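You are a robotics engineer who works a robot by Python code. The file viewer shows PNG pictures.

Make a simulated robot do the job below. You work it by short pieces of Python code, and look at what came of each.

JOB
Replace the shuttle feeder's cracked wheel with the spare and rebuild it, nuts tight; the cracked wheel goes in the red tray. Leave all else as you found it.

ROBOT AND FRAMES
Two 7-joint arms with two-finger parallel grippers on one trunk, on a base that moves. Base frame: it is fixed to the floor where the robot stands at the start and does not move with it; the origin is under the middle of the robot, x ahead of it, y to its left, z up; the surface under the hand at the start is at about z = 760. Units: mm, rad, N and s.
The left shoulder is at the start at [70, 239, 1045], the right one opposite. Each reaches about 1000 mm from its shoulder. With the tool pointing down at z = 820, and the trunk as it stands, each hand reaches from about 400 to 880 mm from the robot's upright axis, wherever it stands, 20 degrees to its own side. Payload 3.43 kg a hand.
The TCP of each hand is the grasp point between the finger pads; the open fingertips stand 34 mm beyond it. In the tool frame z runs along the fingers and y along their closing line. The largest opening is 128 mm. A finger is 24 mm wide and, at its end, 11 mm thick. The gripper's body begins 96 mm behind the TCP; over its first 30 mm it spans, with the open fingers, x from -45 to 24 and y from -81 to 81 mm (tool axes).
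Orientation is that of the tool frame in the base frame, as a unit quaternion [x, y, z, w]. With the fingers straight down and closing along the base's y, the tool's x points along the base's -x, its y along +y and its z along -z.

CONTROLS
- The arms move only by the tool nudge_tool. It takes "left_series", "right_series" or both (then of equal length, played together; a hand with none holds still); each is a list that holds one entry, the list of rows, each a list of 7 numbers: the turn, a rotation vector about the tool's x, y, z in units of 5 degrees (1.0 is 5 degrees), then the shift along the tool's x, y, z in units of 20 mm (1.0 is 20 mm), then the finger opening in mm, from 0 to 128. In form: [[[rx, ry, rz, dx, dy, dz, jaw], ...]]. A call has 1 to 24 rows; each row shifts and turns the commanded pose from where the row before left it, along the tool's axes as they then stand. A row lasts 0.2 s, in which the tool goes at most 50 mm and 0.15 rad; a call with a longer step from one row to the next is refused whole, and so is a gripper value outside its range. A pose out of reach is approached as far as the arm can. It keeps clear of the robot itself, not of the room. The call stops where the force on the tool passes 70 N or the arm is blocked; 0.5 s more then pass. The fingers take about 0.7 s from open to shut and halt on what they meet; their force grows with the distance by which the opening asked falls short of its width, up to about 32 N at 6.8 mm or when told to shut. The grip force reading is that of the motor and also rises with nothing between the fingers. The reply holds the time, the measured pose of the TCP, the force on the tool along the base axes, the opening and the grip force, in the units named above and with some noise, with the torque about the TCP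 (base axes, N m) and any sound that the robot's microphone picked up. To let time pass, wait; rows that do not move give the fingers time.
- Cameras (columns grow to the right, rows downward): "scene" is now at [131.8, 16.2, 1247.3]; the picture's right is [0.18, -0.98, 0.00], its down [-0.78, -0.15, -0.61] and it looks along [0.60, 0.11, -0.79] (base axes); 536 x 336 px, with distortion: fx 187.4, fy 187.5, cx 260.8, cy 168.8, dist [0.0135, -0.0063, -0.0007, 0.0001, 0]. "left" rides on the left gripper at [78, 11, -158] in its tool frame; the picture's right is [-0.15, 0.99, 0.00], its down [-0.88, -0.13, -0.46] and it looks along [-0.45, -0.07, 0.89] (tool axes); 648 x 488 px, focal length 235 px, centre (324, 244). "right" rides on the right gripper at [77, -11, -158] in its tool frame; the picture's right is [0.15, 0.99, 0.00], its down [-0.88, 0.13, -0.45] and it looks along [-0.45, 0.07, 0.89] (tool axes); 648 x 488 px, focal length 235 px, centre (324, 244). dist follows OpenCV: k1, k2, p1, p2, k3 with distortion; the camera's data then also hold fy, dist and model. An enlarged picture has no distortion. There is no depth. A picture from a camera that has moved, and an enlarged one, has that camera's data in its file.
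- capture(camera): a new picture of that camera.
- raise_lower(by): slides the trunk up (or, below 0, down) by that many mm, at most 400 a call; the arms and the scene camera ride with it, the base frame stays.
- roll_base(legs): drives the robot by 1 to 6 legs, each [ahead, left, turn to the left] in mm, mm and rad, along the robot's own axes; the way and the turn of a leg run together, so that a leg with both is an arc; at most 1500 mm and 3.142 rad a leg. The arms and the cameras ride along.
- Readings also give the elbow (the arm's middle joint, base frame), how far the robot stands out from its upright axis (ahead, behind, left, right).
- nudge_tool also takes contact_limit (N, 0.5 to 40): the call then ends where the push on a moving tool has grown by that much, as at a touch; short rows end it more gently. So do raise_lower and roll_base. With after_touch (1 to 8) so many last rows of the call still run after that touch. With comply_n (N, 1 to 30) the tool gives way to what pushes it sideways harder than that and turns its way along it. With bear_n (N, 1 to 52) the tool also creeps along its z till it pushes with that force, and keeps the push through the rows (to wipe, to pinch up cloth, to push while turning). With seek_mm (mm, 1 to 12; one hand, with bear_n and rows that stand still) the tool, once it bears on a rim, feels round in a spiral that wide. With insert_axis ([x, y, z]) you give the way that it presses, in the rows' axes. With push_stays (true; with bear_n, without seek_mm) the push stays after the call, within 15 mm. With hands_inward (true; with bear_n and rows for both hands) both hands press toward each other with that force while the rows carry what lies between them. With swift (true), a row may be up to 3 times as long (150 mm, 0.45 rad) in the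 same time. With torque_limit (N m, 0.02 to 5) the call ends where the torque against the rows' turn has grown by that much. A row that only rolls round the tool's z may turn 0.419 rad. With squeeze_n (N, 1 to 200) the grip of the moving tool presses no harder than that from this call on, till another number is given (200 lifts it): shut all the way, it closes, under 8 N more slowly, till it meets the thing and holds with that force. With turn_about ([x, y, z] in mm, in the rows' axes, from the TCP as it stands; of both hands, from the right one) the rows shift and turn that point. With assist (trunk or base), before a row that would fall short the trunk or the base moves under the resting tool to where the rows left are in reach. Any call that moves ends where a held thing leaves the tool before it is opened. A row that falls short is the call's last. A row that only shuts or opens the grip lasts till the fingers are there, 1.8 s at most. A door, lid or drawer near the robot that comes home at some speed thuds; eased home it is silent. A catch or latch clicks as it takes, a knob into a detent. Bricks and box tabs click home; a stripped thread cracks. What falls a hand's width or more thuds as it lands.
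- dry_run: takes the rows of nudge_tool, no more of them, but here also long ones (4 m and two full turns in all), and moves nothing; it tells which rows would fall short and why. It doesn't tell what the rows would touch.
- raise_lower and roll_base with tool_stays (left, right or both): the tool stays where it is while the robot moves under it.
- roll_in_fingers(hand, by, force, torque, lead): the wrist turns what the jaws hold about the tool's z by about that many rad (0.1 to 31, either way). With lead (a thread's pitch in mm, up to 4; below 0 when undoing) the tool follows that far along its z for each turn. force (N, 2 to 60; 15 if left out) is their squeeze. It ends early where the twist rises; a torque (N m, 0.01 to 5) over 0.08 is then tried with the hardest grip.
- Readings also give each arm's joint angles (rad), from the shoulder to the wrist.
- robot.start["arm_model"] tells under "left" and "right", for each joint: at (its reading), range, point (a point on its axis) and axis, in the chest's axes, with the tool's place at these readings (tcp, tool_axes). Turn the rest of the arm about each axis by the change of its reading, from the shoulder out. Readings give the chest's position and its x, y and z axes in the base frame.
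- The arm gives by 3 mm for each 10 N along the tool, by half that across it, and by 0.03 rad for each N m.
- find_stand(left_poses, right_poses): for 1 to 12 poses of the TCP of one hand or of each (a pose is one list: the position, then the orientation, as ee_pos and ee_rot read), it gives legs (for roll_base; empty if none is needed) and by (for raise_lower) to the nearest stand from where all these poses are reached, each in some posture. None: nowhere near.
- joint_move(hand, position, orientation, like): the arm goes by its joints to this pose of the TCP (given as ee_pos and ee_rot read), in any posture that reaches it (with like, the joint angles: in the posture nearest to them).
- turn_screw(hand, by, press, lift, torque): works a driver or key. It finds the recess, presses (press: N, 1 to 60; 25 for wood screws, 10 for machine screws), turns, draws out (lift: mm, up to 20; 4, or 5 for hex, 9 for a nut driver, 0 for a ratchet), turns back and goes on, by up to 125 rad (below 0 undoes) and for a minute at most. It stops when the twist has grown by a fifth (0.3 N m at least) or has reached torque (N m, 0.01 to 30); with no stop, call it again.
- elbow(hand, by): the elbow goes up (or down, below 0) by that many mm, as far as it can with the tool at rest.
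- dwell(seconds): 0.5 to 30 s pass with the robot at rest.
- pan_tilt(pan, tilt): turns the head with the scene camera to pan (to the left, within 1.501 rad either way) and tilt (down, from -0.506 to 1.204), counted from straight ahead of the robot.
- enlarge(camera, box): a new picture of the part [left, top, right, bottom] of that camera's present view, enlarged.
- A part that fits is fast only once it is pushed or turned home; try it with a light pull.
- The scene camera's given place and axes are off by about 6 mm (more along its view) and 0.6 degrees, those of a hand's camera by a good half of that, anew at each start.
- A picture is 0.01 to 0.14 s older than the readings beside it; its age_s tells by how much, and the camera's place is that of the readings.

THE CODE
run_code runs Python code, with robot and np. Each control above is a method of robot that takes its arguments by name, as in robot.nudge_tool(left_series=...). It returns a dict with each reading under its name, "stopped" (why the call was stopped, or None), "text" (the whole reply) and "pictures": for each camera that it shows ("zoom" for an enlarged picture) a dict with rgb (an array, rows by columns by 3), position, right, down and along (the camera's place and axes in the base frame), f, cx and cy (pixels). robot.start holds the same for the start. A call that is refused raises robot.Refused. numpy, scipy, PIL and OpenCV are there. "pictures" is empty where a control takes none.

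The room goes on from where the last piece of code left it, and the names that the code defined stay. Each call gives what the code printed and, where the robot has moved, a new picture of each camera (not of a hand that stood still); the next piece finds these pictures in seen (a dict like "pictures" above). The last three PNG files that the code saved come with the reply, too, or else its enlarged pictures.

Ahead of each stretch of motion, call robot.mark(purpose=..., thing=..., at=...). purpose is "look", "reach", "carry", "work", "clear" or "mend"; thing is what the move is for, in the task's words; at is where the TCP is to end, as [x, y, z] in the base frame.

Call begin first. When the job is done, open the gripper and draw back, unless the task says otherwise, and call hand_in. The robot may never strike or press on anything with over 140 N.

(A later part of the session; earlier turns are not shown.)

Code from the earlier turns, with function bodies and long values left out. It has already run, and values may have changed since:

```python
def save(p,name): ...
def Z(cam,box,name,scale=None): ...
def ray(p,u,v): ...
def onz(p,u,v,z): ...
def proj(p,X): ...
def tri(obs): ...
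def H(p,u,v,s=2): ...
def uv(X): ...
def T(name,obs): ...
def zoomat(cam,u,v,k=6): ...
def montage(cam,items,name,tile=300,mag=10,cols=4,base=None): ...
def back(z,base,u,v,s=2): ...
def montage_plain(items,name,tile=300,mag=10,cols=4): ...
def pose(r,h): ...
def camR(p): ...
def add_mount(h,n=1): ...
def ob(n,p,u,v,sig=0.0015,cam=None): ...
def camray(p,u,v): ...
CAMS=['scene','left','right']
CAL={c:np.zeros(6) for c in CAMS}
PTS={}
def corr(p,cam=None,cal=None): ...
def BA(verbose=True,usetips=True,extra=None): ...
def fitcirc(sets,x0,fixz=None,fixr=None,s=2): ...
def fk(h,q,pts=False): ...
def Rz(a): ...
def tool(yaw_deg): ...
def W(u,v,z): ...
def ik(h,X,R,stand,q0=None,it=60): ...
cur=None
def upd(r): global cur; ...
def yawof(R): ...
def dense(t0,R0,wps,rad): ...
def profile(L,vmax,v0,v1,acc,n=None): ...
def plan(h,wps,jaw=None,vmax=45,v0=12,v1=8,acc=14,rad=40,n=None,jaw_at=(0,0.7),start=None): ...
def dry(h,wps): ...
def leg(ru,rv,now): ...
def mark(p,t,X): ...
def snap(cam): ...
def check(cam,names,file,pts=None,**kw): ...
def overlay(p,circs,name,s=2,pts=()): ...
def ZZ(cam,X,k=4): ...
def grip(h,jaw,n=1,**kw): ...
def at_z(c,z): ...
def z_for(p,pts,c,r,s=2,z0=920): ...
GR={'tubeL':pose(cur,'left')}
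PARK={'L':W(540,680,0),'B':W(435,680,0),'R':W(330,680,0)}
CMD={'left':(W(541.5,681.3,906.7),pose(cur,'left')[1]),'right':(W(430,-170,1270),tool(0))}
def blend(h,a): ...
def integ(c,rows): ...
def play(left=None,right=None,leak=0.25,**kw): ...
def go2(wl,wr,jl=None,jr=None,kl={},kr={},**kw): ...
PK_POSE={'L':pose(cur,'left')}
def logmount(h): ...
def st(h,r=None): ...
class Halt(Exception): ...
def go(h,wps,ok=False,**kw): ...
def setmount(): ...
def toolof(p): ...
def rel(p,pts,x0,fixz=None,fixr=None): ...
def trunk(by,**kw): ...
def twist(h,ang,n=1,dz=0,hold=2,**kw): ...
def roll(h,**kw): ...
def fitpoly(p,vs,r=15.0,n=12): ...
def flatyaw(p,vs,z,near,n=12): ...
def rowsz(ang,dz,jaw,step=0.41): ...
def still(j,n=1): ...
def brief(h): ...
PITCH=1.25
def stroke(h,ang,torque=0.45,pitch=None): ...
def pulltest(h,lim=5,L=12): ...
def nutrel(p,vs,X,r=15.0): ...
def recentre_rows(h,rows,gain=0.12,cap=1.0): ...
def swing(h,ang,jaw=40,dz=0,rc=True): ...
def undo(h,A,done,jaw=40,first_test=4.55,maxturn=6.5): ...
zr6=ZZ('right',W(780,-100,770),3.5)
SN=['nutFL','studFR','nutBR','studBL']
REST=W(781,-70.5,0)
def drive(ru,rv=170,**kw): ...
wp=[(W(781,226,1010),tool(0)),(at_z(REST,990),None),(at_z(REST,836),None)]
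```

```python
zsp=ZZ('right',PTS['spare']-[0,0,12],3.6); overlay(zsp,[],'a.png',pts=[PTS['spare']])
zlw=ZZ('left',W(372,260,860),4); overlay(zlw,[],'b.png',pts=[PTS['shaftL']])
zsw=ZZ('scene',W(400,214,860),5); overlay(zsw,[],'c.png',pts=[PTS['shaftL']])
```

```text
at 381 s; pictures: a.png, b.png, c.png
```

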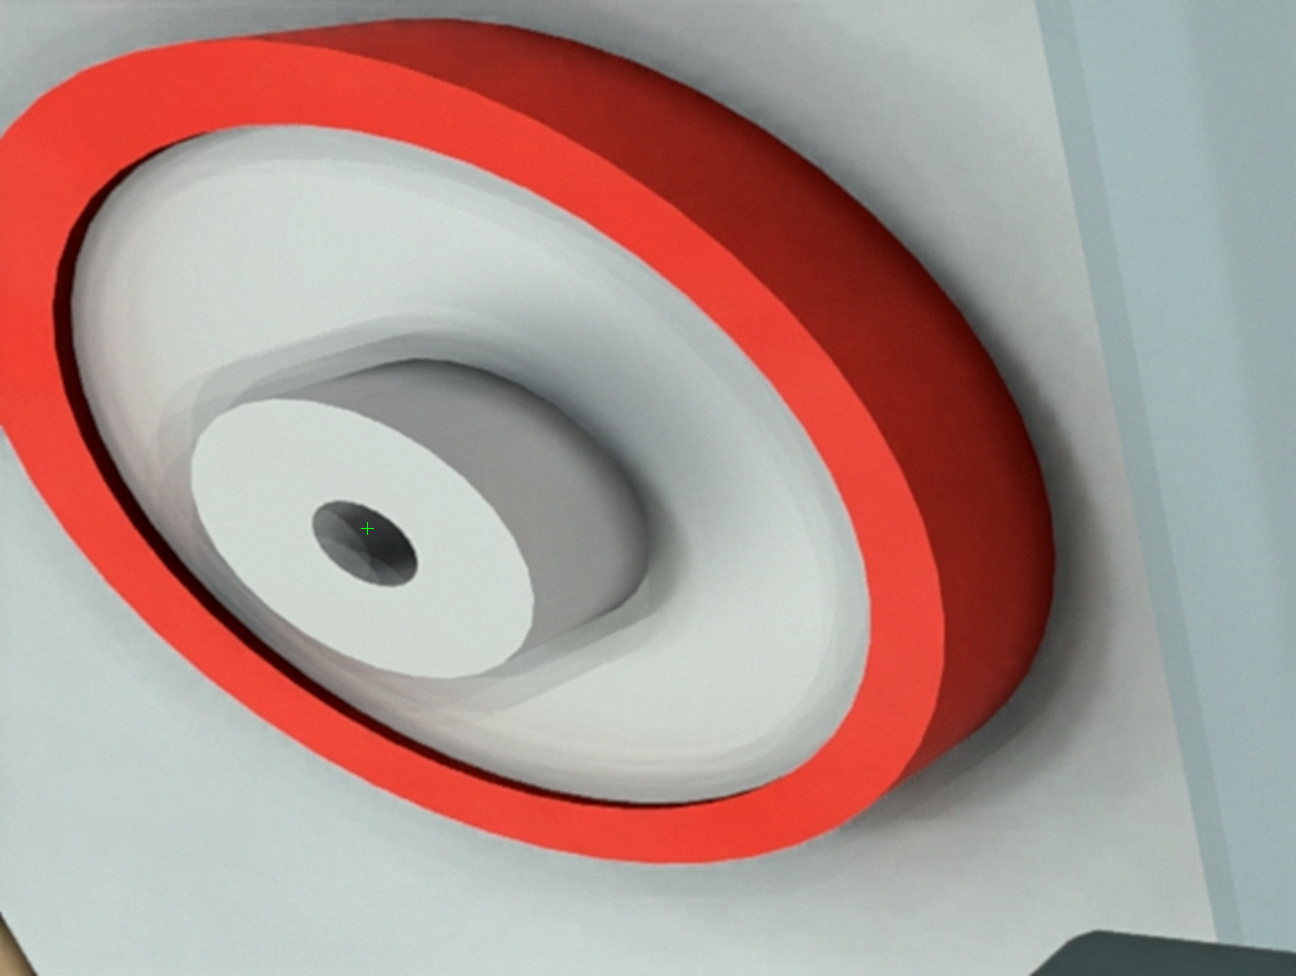

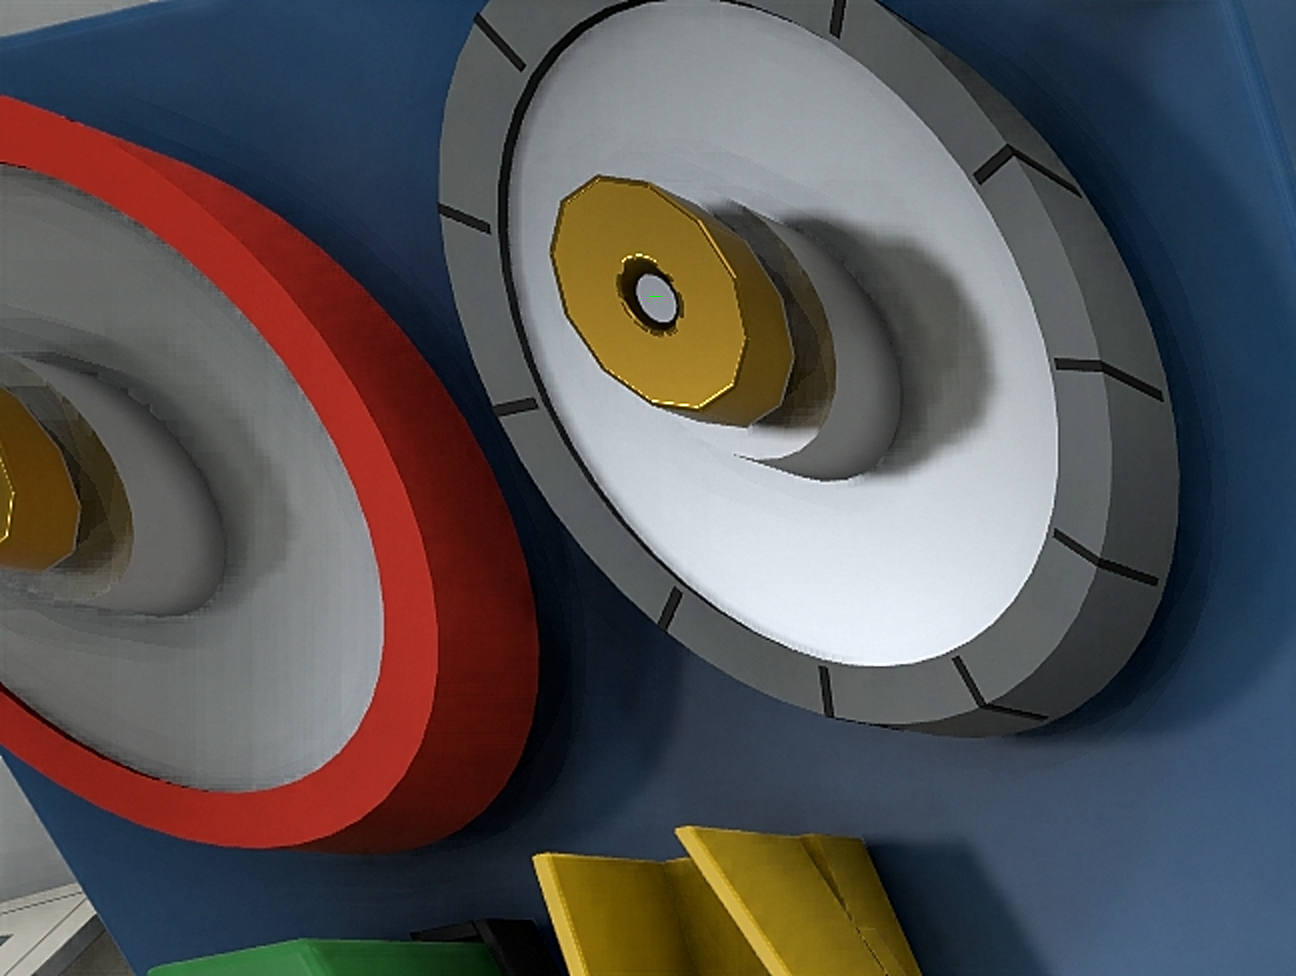

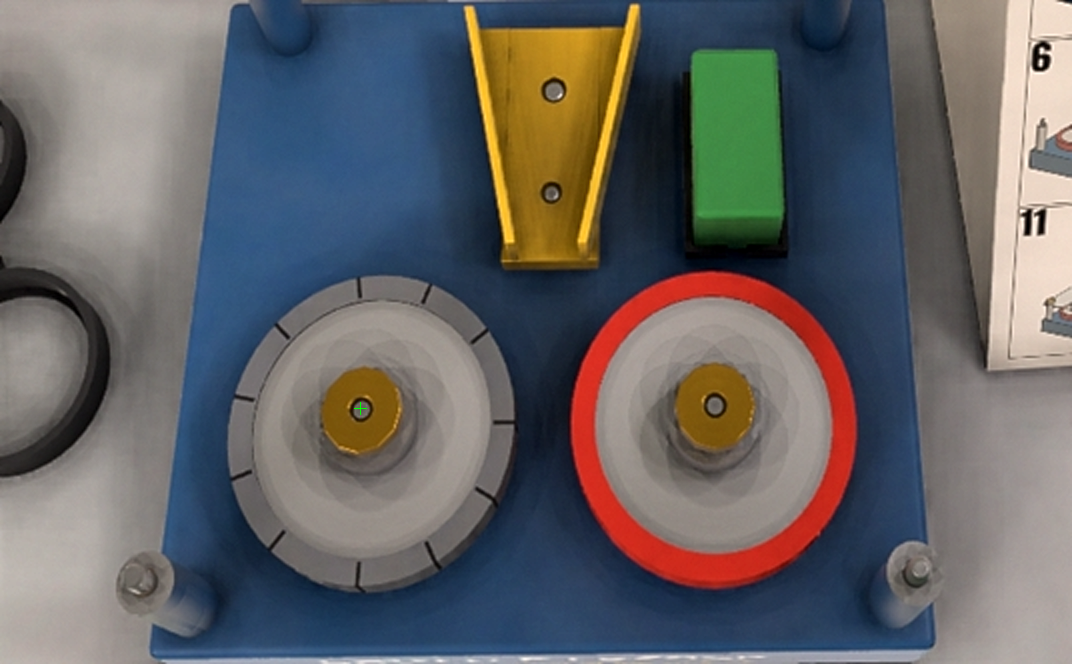

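```python
ob('spare',*H(zsp,365,543),0.0015); ob('shaftL',*H(zlw,657,298),0.0015); ob('shaftL',*H(zsw,361,409),0.002); ob('shaftR',*H(zsw,715,405),0.002)
setmount(); BA(False)
for n in ['spare','shaftL','shaftR','nutFL','nutBR','studFR','studBL','pin']: print(n,uv(PTS[n]))
for c in CAMS: print(c,np.round(np.degrees(CAL[c][:3]),2).tolist(),CAL[c][3:])
SP=PTS['spare'].copy(); SH=PTS['shaftL'].copy()
x,e=fitcirc([(zsp,[(191,470),(278,399),(534,605),(455,678),(440,455),(290,620)])],np.array([*SP,18.]),fixz=SP[2]); print('spare hub top',uv(x[:3]),x[3],e); sph=x
print('hub foot',z_for(zsp,[(430,358),(560,412),(650,530),(630,595)],x,x[3],z0=780))
y,e=fitcirc([(zsp,[(250,38),(680,863),(945,635),(720,230),(230,690)]),(zr6,[(168,495),(380,505),(270,408),(280,590)])],np.array([*SP,55.])); print('tyre top',uv(y[:3]),y[3],e)
print('tyre bottom',z_for(zsp,[(430,18),(800,160),(1055,560)],y,y[3],z0=760))
print('bore',fitcirc([(zsp,[(312,525),(418,565),(345,500),(388,586)])],np.array([*SP,4.]),fixz=SP[2]))
n_,e=fitcirc([(zlw,[(598,176),(650,183),(704,225),(738,282),(747,341),(735,388),(700,409),(655,404),(606,368),(566,313),(551,254),(562,201)])],np.array([*SH,15.]),fixz=SH[2]+0.7); print('nut top',uv(n_[:3]),n_[3],e)
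print('nut bottom',z_for(zlw,[(785,305),(794,358),(783,405),(748,427)],n_,n_[3],z0=872))
print('hub top',z_for(zlw,[(836,385),(820,440),(770,457),(800,270)],n_,x[3],z0=870))
print('hub foot',z_for(zlw,[(902,400),(880,465),(830,481)],n_,x[3],z0=850))
print('tyre top',z_for(zlw,[(440,170),(1112,450),(900,724),(1015,150),(665,630)],n_,y[3],z0=850))
print('tyre bottom',z_for(zlw,[(1180,480),(980,738),(1100,690)],n_,y[3],z0=830))
```

```text
left 53 [  78.2   11.6 -159.5]
right 9 [  77.4  -12.7 -159.6]
spare [ 809.8 -297.1  794.5]
shaftL [372.6 280.9 883.6]
shaftR [373.1 148.2 883.7]
nutFL [314.5 348.4 921.1]
nutBR [541.3  95.  921.1]
studFR [314.9  80.2 916.1]
studBL [540.5 334.8 915.8]
pin [428.9 215.1 956.3]
scene [-0.69, 0.06, 0.31] [ 3.4  4.7 -3.8]
left [0.08, 0.01, -0.05] [1.6 0.5 4.7]
right [-0.18, 0.2, 0.05] [ 1.9 -0.2 -3. ]
spare hub top [ 810.3 -297.3  794.5] 17.907239377817447 0.16282972861109712
hub foot (np.float64(779.0059084533347), array([ 0. , -0.3,  0.4, -0.3]))
tyre top [ 808.  -295.8  781.8] 54.76508248578336 1.941417896158562
tyre bottom (np.float64(762.9905290970912), array([-1.8, -0.7,  1.3]))
bore (array([ 642.6, -576.4,  794.5,    5.5]), np.float64(0.0036534549269271466))
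nut top [372.4 280.6 884.3] 14.734951003175697 0.2701448522395271
nut bottom (np.float64(873.9306705992361), array([-0.1, -0.2,  0.3,  0.2]))
hub top (np.float64(868.8951925262147), array([-0. ,  0.8, -0.1, -0.9]))
hub foot (np.float64(852.3430866134746), array([-0.2,  0.3, -0. ]))
tyre top (np.float64(854.921844799835), array([0.3, 0.2, 0.3, 0.7, 0.4]))
tyre bottom (np.float64(832.4588983705928), array([-0. ,  0.3, -0.1]))
at 381 s; pictures: none, as the robot has not moved
```

```python
mark('clear','cover',at_z(REST,885))
grip('right',54)
mark('reach','spare wheel',at_z(SP,816))
go('right',[(at_z(CMD['right'][0],895),None),(at_z(SP,890),tool(0)),(at_z(SP,845),None)],rad=[22,22],vmax=35)
print(uv(np.array(cur['right_elbow'])),cur['right_joint angles'])
z1=ZZ('right',SP,5); overlay(z1,[[*SP,18]],'a.png')
```

```text
right uv [777.6 -70.  818. ] yaw -0.1 tilt [0.02, -0.11] F [-0.  -0.5 -0.9] T [0.0, 0.02, -0.01] jaw 54.6 0.1 stop: None
    mount [  77.   -11.3 -158.4] chest [ 115.2  169.6 1439.8]
right uv [ 809.  -296.5  844.5] yaw -0.1 tilt [0.02, -0.11] F [-0.1 -0.4  0.9] T [0.01, 0.02, -0.01] jaw 54.6 0.0 stop: None
    mount [  78.4  -13.6 -159.8] chest [ 114.4  168.6 1439.9]
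    aim err [-0.8  0.6 -0.5]
[ 510.4 -263.3 1243.9] [1.045, 0.539, -1.543, 0.539, 1.545, -1.056, 0.002]
at 386 s; pictures: scene, right, a.png
```

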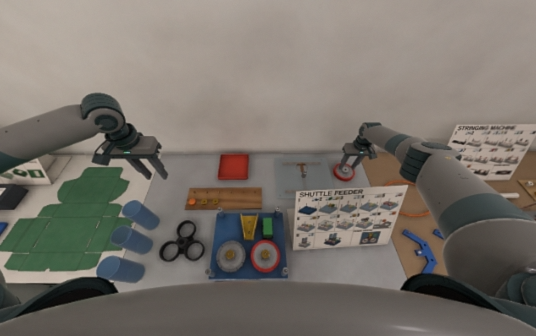

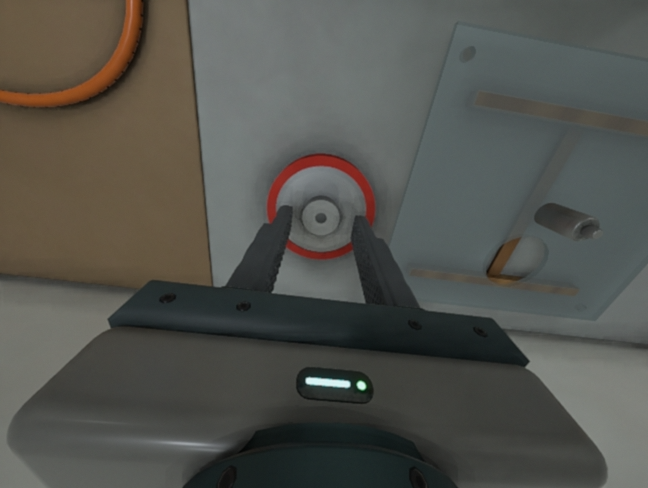

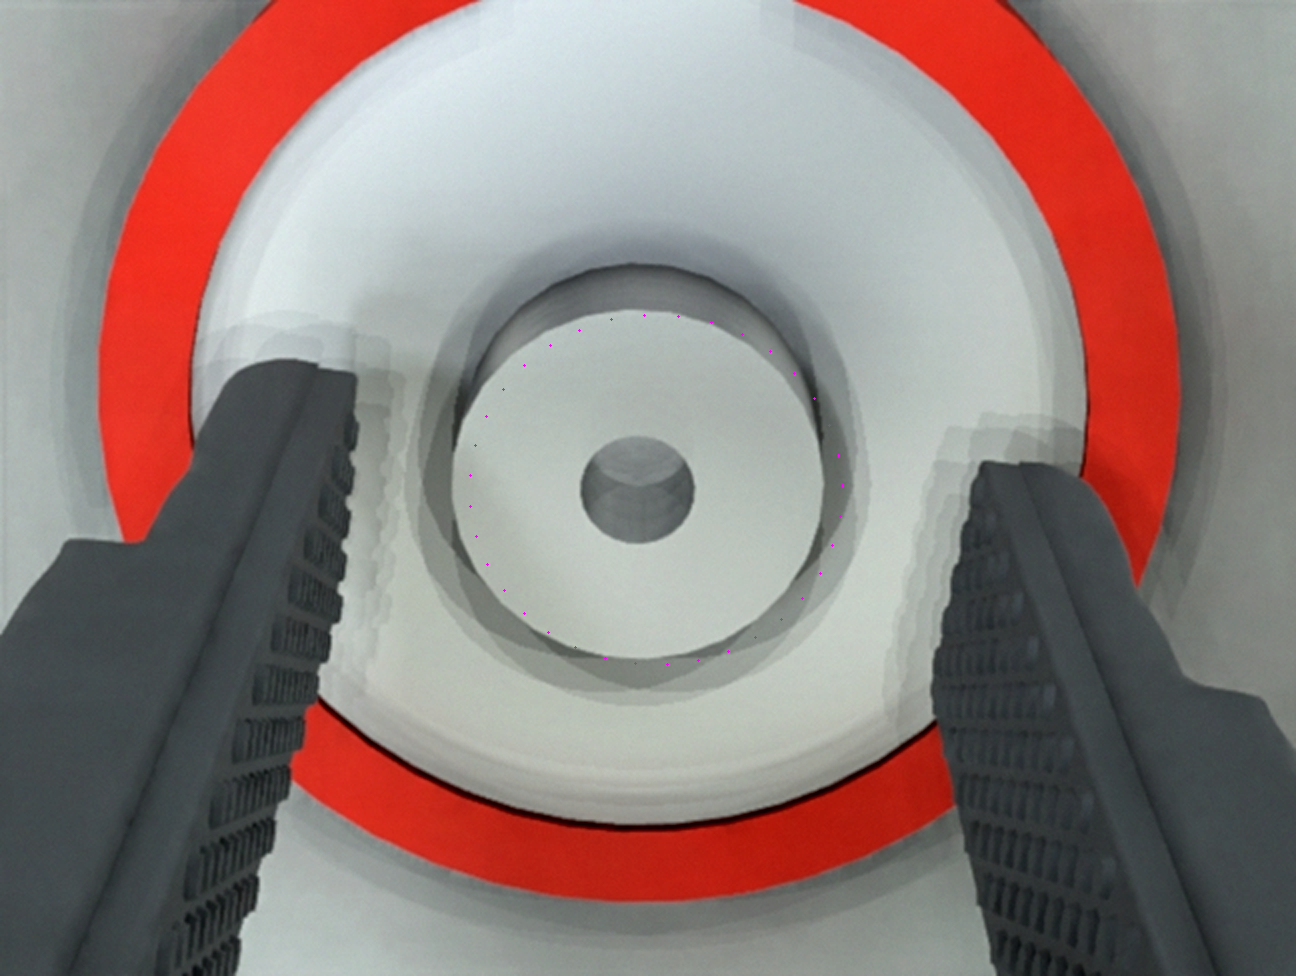

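```python
x,d=nutrel(z1,[(452,484),(823,484),(638,310),(638,659)],SP,r=18.0)
go('right',[(CMD['right'][0]+[d[0],d[1],d[2]+21.5],tool(0))],vmax=10,v0=10,v1=4)
grip('right',0,1)
GR['spare']=pose(cur,'right')
zspare=ZZ('right',SP,5); overlay(zspare,[],'a.png')
mark('carry','spare wheel',at_z(SH,890))
wp=[(at_z(CMD['right'][0],900),None),(W(770,-230,1130),None),(W(640,-90,1150),tool(0))]
dry('right',wp)
go('right',wp,rad=[40,50],v0=6)
print(uv(np.array(cur['right_elbow'])))
```

```text
fit [ 810.  -298.9  793.4] r 18.0 res 0.01 tool at [ 807.6 -297.3  844.5] in tool [-2.5 -1.5 51.1]
fit [ 809.7 -298.9  794. ] r 18.0 res 0.01 tool at [ 807.6 -297.3  844.5] in tool [-2.3 -1.5 50.6]
right uv [ 809.  -298.9  820.7] yaw -0.1 tilt [0.02, -0.11] F [-0.8  0.   1.1] T [0.02, -0.03, -0.03] jaw 54.6 0.0 stop: None
    ['right hand out of reach, approached as far as the arm can: row 3 (row 3: the arm is stretched; short by 3.0 mm and 0.0 rad)']
    mount [  77.3  -13.1 -159.8] chest [ 114.4  168.8 1440.3]
    aim err [-2.8 -0.4  4.9]
right uv [ 808.1 -298.3  820.1] yaw -0.1 tilt [0.04, -0.23] F [ 1.3 -0.  -0.3] T [0.12, -0.08, -0.02] jaw 35.8 32.2 stop: None
    mount [  76.1  -13.4 -160.5] chest [ 114.5  169.  1440.3]
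right dry: every row is in reach
right uv [ 636.9  -92.2 1154.8] yaw -0.1 tilt [-0.07, -0.25] F [ 0.3  0.9 -3.1] T [-0.02, 0.02, 0.0] jaw 35.8 32.4 stop: None
    mount [  77.7  -12.3 -159.9] chest [ 113.5  168.4 1440.7]
    aim err [-3.1 -2.2  4.8]
[ 468.5 -389.5 1404.6]
at 392 s; pictures: scene, right, a.png
```

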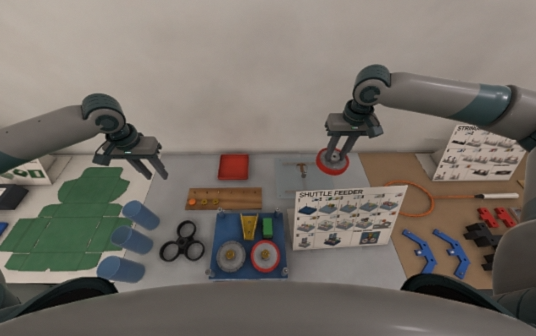

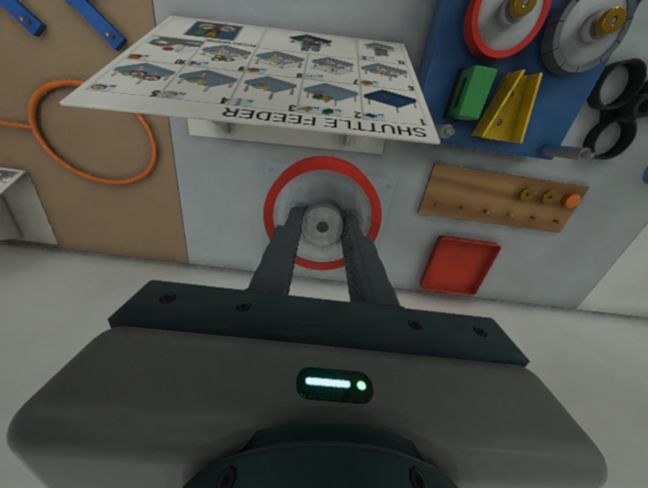

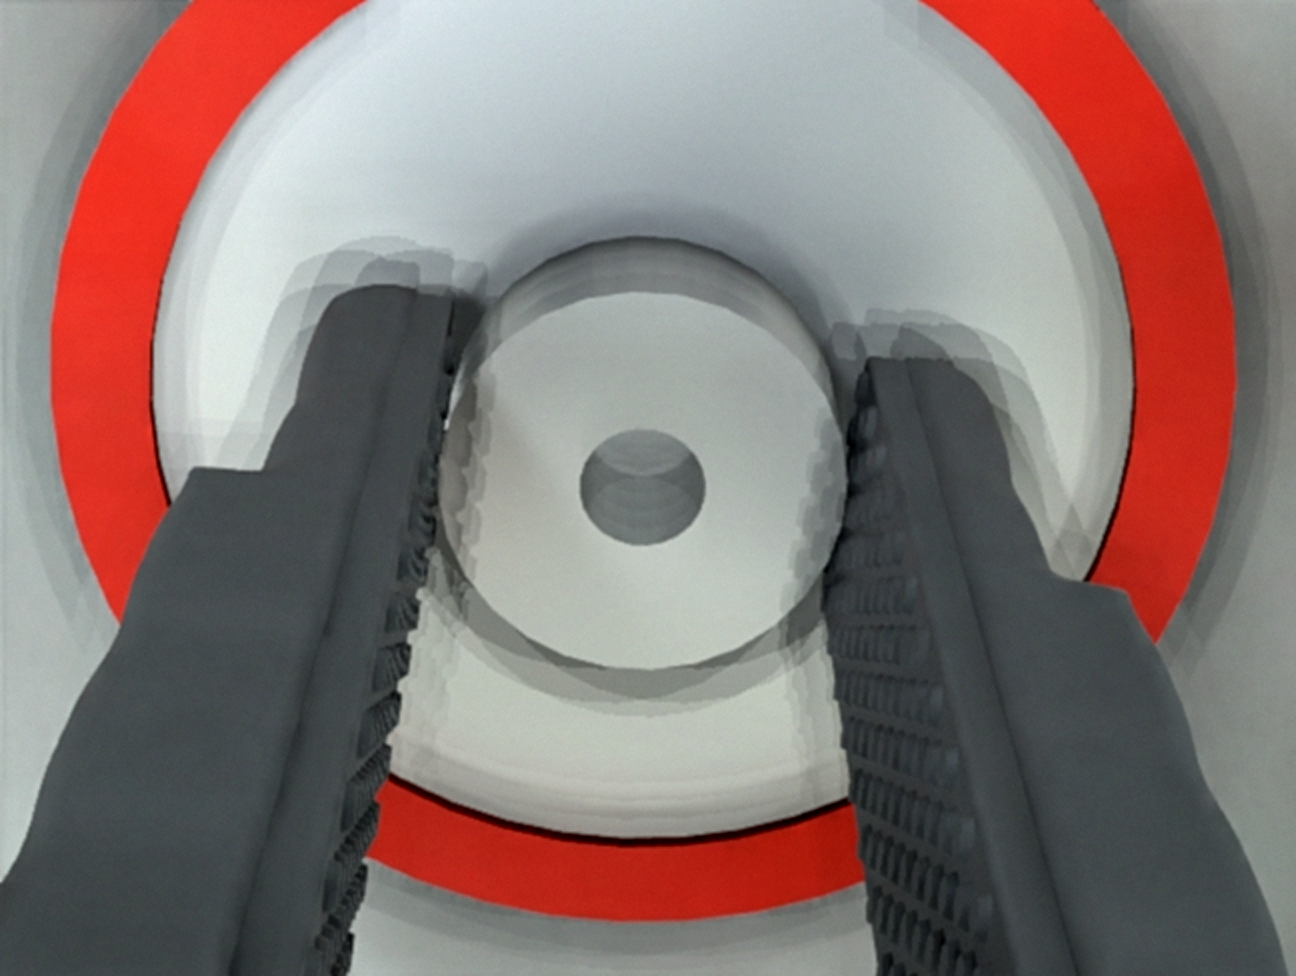

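```python
blend('right',0.9)
tp,Rp=pose(cur,'right')
zspare2=ZZ('right',tp+Rp@[0,0,26],5); overlay(zspare2,[],'a.png')
wp=[(at_z(SH,1010),tool(-120)),(at_z(SH,935),tool(-165))]
dry('left',[(CMD['left'][0]*0.5+0.5*wp[0][0],tool(-60))]+wp+[(at_z(SH,908),tool(-195)),(at_z(SH,908),tool(-80)),(at_z(SH,908),tool(45))])
```

```text
left dry: left hand would fall short: row 2, 3 (row 2: joint 4 at its end (1 is at the shoulder); short by 113.0 mm and 0.698 rad; another posture of the arm reaches the last pose; with assist the robot looks for a place from which the rows are in reach)
at 392 s; pictures: scene, a.png
```

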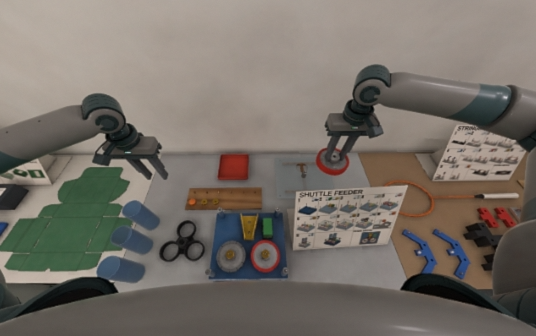

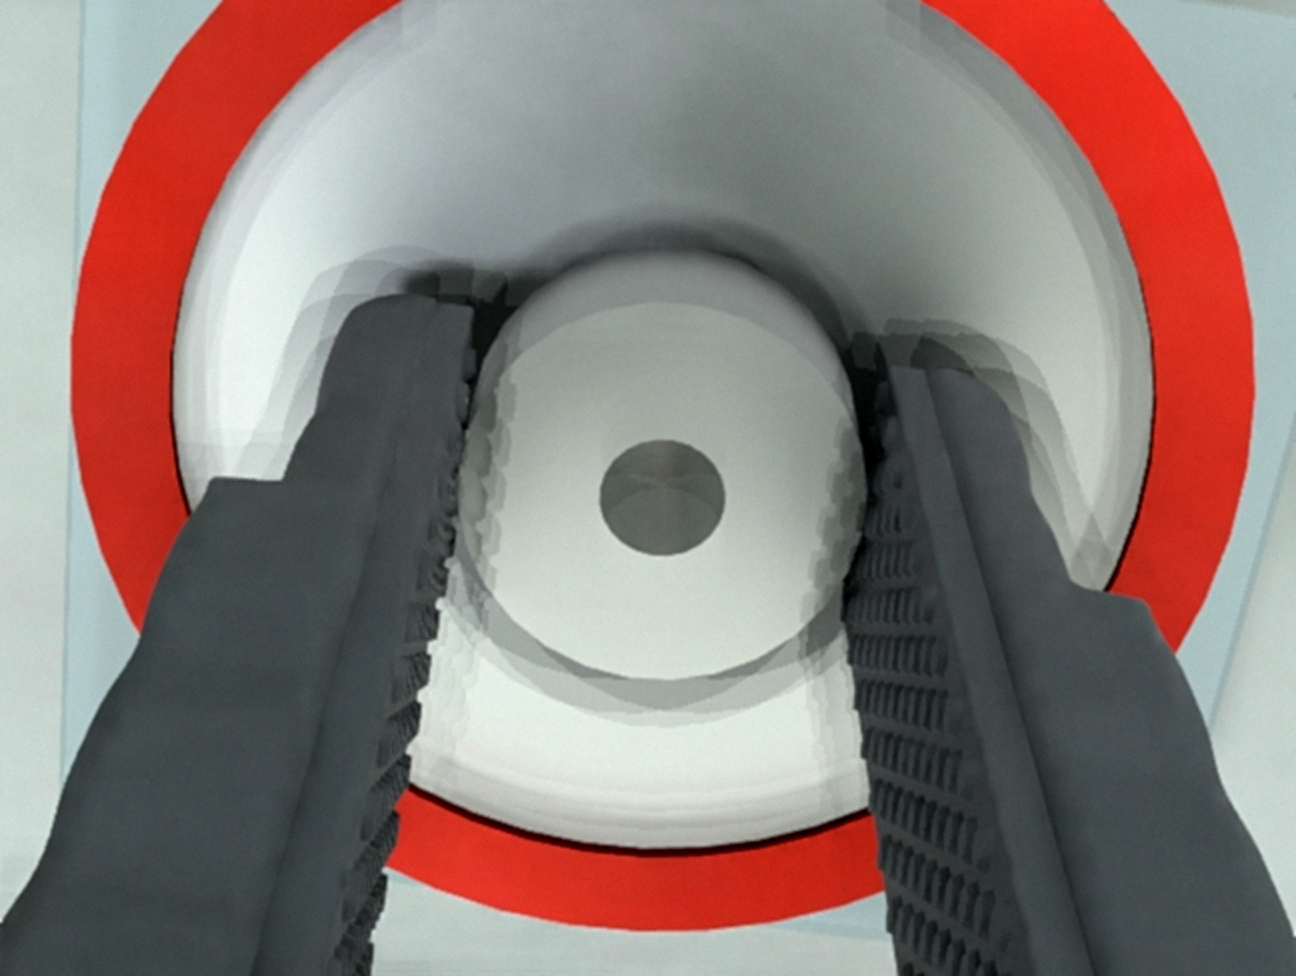

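```python
mark('reach','nut of the cracked wheel',at_z(SH,908))
drive(-30)
wp=[(W(400,380,1030),tool(-100)),(at_z(SH,990),tool(-170)),(at_z(SH,935),None)]
dry('left',wp+[(at_z(SH,908),tool(-195)),(at_z(SH,908),tool(-80)),(at_z(SH,908),tool(45))])
go('left',wp,rad=[50,25],jaw=44)
brief('left')
z1=ZZ('left',SH,5); overlay(z1,[[*SH,15]],'a.png')
```

```text
base [-31.6 166.2   0. ] -0.378 None
  t395 [ 445.6  520.1 1121. ] yaw -0 tilt [0.0, -0.1] meanF [-0.   0.1  0.1] Tz -0.02 jaw 44.0 elb 1354 j7 0.981  []
  t395 [ 496.   -90.4 1155.1] yaw 0 tilt [-0.2, -0.0] meanF [-0.1  0.4 -2.7] Tz -0.02 jaw 35.8 elb 1404 j7 1.162  []
left dry: every row is in reach
left uv [370.3 282.9 934. ] yaw -170.1 tilt [-0.03, 0.11] F [ 0.4  0.6 -0.8] T [-0.01, 0.02, 0.0] jaw 44.0 0.1 stop: None
    mount [  77.7    9.6 -158.3] chest [ -28.3  166.8 1442.4]
    aim err [-2.3  2.  -1. ]
  t401 [370.3 282.9 934. ] yaw -170 tilt [-0.0, 0.1] meanF [ 0.4  0.6 -0.8] Tz 0.0 jaw 44.0 elb 1248 j7 -1.326  []
at 401 s; pictures: scene, right, left, a.png
```

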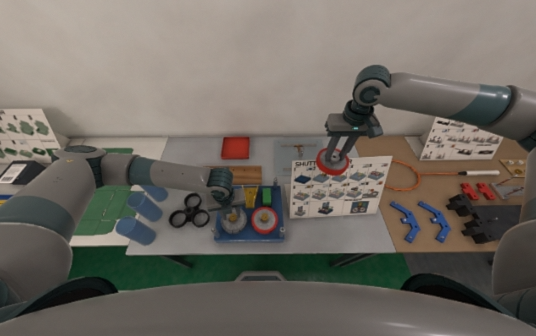

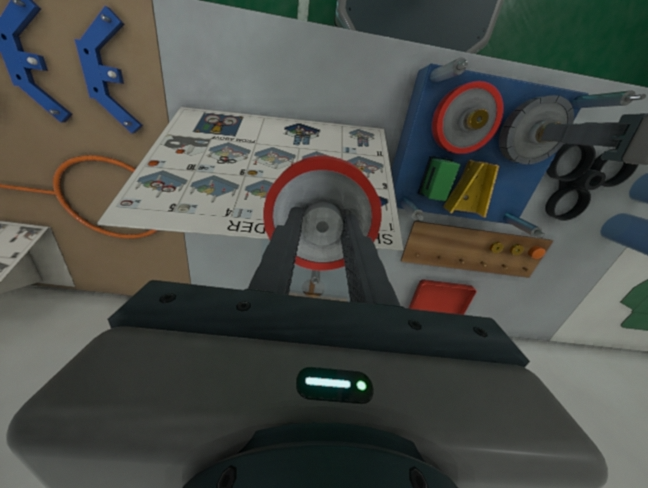

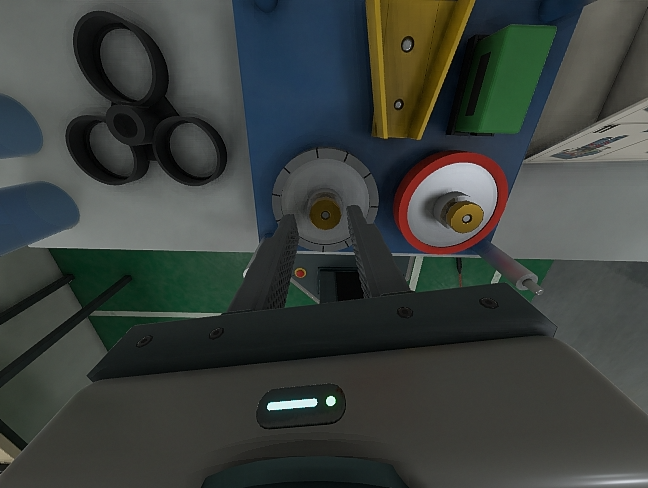

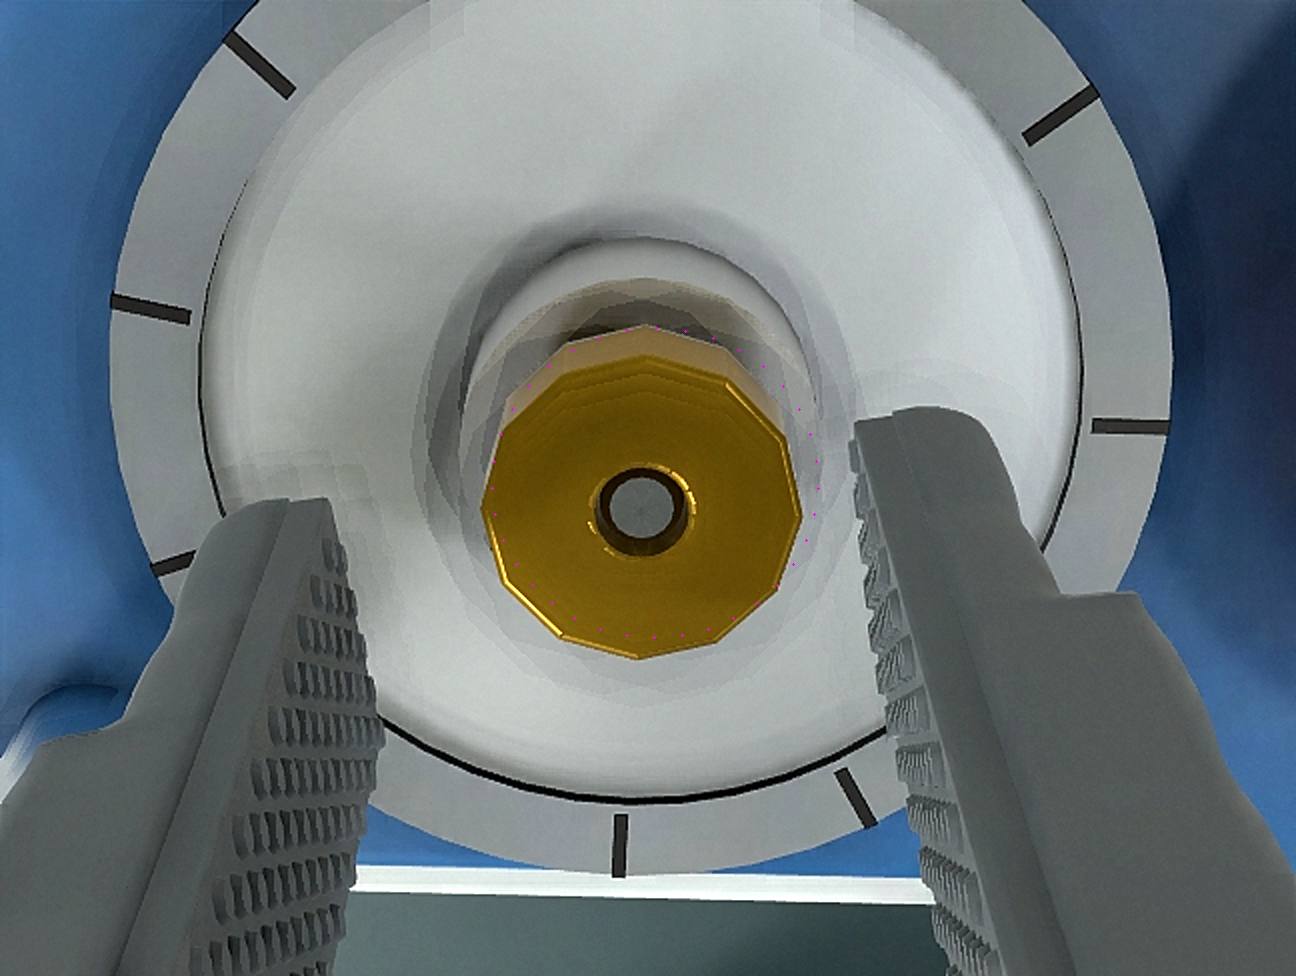

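```python
vs=[(645,355),(728,378),(785,437),(802,516),(778,591),(717,643),(639,659),(561,637),(501,583),(482,507),(504,429),(565,373)]
x,d=nutrel(z1,vs,SH+[0,0,0.5])
y=flatyaw(z1,vs,x[2],-205); print(y)
go('left',[(CMD['left'][0]+[d[0],d[1],d[2]+24.5],tool(y))],vmax=45,v0=45,v1=20,hold=1)
grip('left',0,1)
GR['nutW']=pose(cur,'left')
z1=ZZ('left',SH,5); overlay(z1,[],'a.png')
mark('work','nut of the cracked wheel',at_z(SH,925))
A=np.pi*4/3
r=play(left=rowsz(-A,-A/2/np.pi*PITCH,0)+still(0,2),leak=0,torque_limit=0.5); brief('left'); print(r['stopped'])
```

```text
fit [369.7 282.  882.4] r 15.0 res 0.15 tool at [368.9 284.8 933.1] in tool [ 0.5  3.1 50.7]
fit [369.9 282.  883. ] r 15.0 res 0.15 tool at [368.9 284.8 933.1] in tool [ 0.8  3.1 50.1]
-194.78065582989697
left uv [373.2 280.6 909.1] yaw 165.4 tilt [0.0, 0.0] F [0.1 0.1 0.3] T [-0.02, -0.02, -0.01] jaw 44.0 0.1 stop: None
    mount [  75.1   11.3 -159.9] chest [ -28.3  166.9 1442.4]
    aim err [ 0.2  2.1 -0.1]
left uv [373.2 280.4 909. ] yaw 165.3 tilt [-0.11, -0.01] F [-0.7 -3.3  1. ] T [0.01, -0.01, -0.04] jaw 28.0 32.0 stop: None
    mount [  75.2   11.3 -159.9] chest [ -28.3  166.4 1442.4]
  t407 [371.6 280.1 910. ] yaw 45 tilt [0.1, 0.1] meanF [ 0.7 -0.7  0.5] Tz -0.07 jaw 27.2 elb 1063 j7 1.838  []
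None
at 407 s; pictures: scene, left, a.png
```

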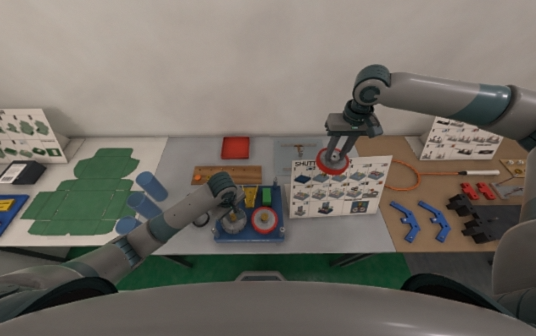

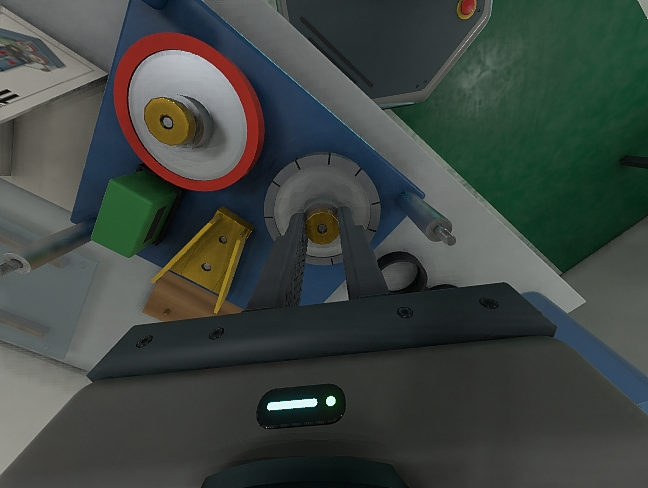

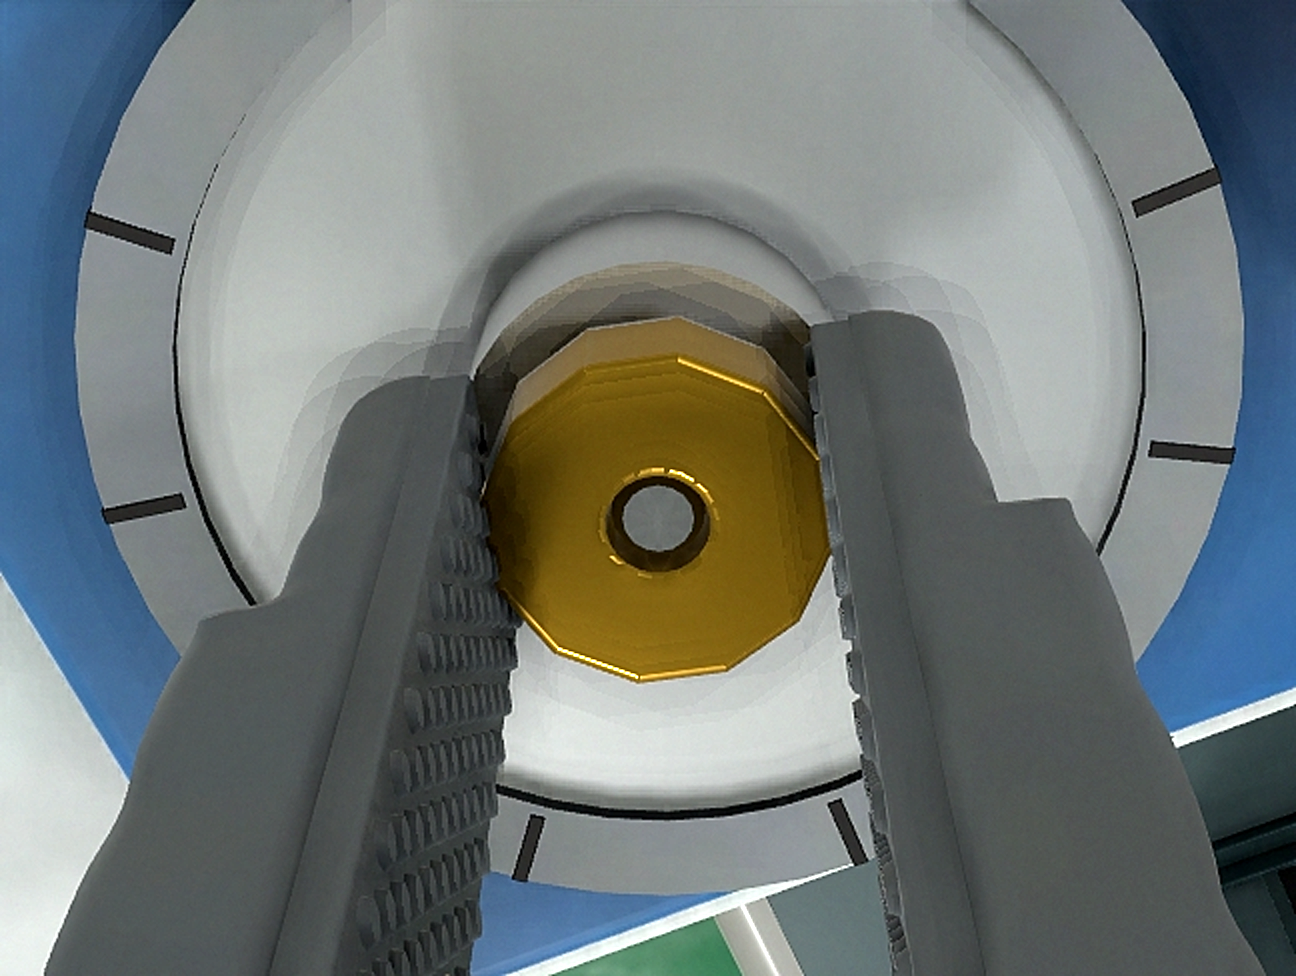

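```python
print(uv(np.array(cur['left_elbow'])))
swing('left',A+np.pi/6); r=stroke('left',-A); done=2*A
assert not r['stopped'] and cur['left_elbow'][2]>1050
print(undo('left',A,done,first_test=3.9)); st('left')
zn2=ZZ('left',SH+[0,0,15],6); overlay(zn2,[],'b.png')
```

```text
[ 188.4  556.3 1063.7]
  t414 [373.  280.6 910.2] yaw 16 tilt [0.3, 0.2] meanF [ 6.2 -2.9 -2.3] Tz -0.01 jaw 27.0 elb 1090 j7 1.449  []
  t422 [372.  281.3 912.3] yaw 15 tilt [0.2, 0.1] meanF [ 0.3 -0.1 -0.1] Tz -0.01 jaw 28.5 elb 1090 j7 1.445  []
  t429 [373.4 281.9 913.2] yaw 15 tilt [-0.3, 0.0] meanF [-1.5  2.  -1. ] Tz -0.04 jaw 29.1 elb 1093 j7 1.456  []
  t436 [372.3 280.4 914.6] yaw 15 tilt [-0.2, -0.1] meanF [-1.7  0.2  0.7] Tz -0.03 jaw 27.2 elb 1094 j7 1.459  []
  t442 [371.5 280.1 914.9] yaw 16 tilt [0.1, 0.0] meanF [ 2.1 -0.5  1.1] Tz -0.01 jaw 28.6 elb 1094 j7 1.457  []
   pull: rose 12.4 FREE
off after 3.9999999999999996
True
left uv [371.8 281.2 927.3] yaw 15.4 tilt [0.11, 0.04] F [ 0.1 -0.4  0.4] T [-0.02, 0.04, 0.0] jaw 28.5 31.8 stop: None
    mount [  79.1   11.4 -160.8] chest [ -28.7  166.8 1441.4]
at 444 s; pictures: scene, left, b.png
```

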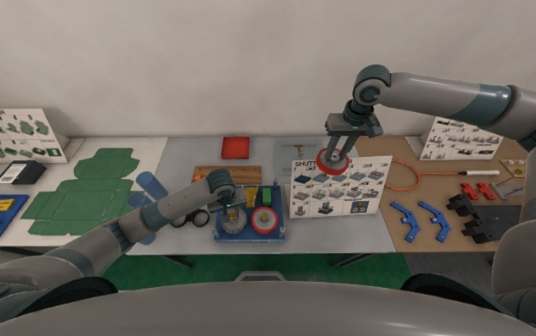

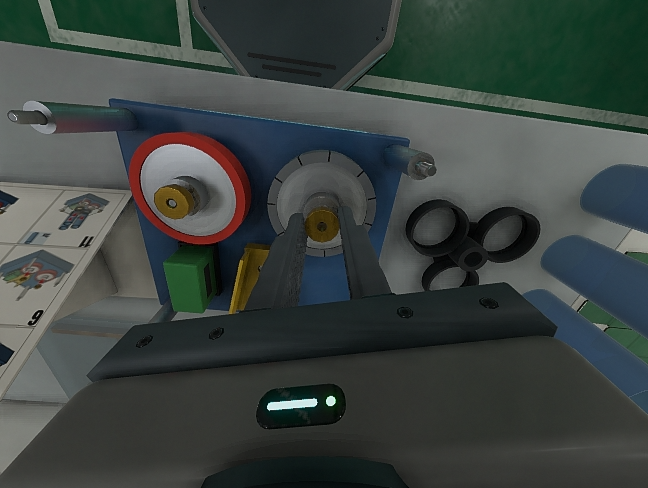

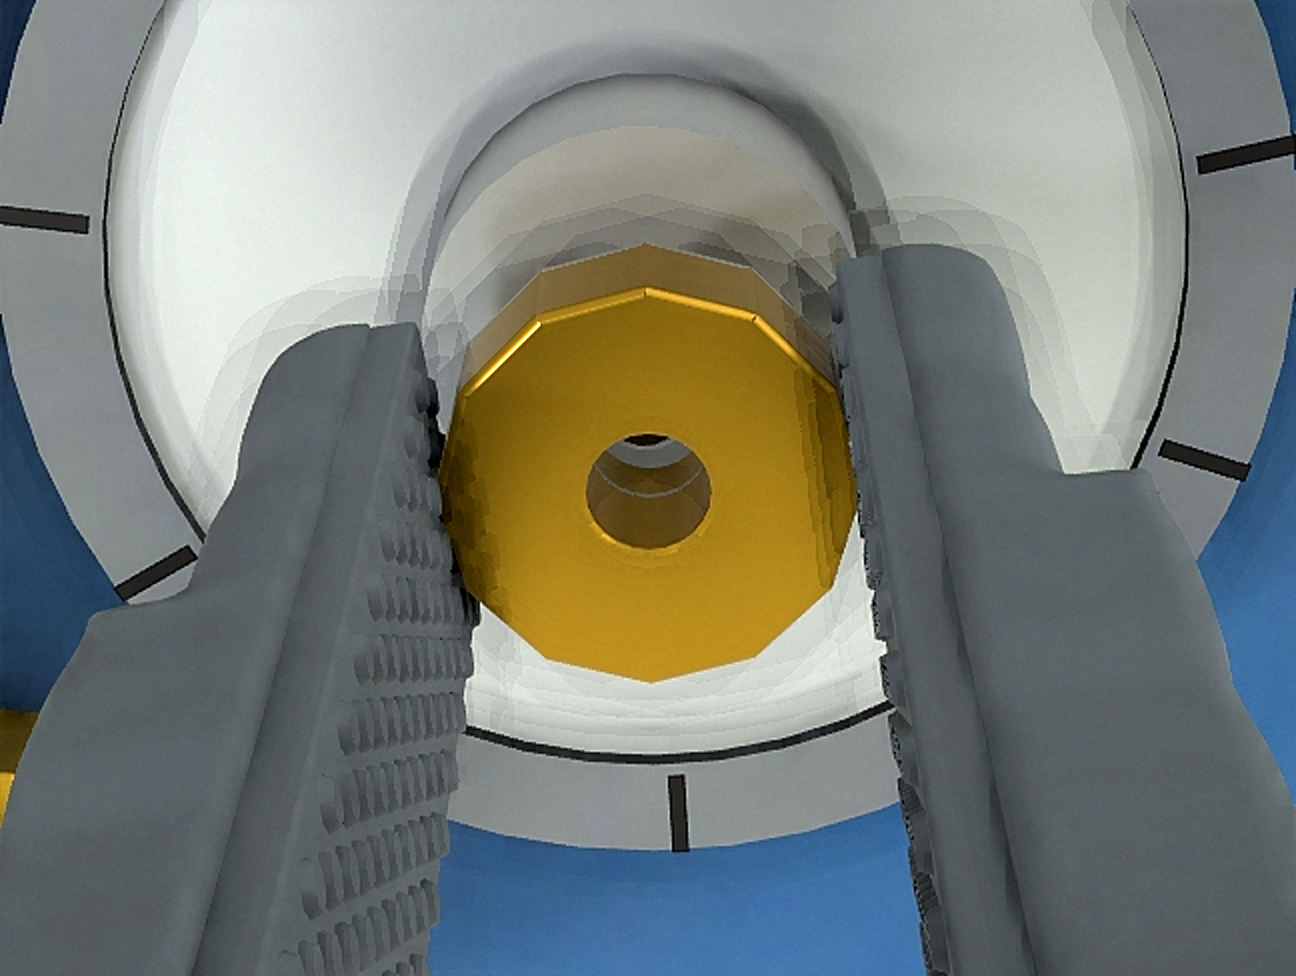

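```python
PARK['nutW']=W(637,280,0)
mark('carry','nut of the cracked wheel',at_z(PARK['nutW'],804))
c=CMD['left'][0]
go('left',[(c+[0,0,50],None),(at_z(PARK['nutW'],975),tool(0)),(at_z(PARK['nutW'],816),None)],rad=[25,45])
print(uv(np.array(cur['left_elbow'])))
go('left',[(at_z(CMD['left'][0],794),tool(0))],vmax=2.5,v0=2.5,v1=2.5,contact_limit=3,ok=True)
PK_POSE['nutW']=pose(cur,'left')
z1=ZZ('left',at_z(PARK['nutW'],775),5); overlay(z1,[],'a.png')
zr7=ZZ('right',SH,5); overlay(zr7,[],'b.png',pts=[SH])
```

```text
left uv [636.2 281.8 817.7] yaw 0.2 tilt [-0.02, 0.11] F [-0.4  0.1  0.2] T [0.03, 0.02, 0.01] jaw 28.5 31.6 stop: None
    mount [  77.9   10.1 -160.1] chest [ -26.2  166.7 1441.4]
    aim err [-0.8  1.8  1.7]
[ 367.9  459.9 1169. ]
left uv [635.3 281.3 805.9] yaw 0.2 tilt [-0.04, 0.23] F [-0.6  0.2 -1.2] T [0.01, -0.01, -0.01] jaw 28.5 31.7 stop: stopped in row 7 (left hand): the force on the tool changed by as much as was asked; the commanded pose now lies on the row's line, as far along as the tool got
    ["stopped in row 7 (left hand): the force on the tool changed by as much as was asked; the commanded pose now lies on the row's line, as far along as the tool got"]
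    mount [  77.1   12.1 -159.6] chest [ -25.8  166.7 1441.3]
    aim err [-1.5  0.9 11.9]
at 450 s; pictures: scene, left, a.png, b.png
```

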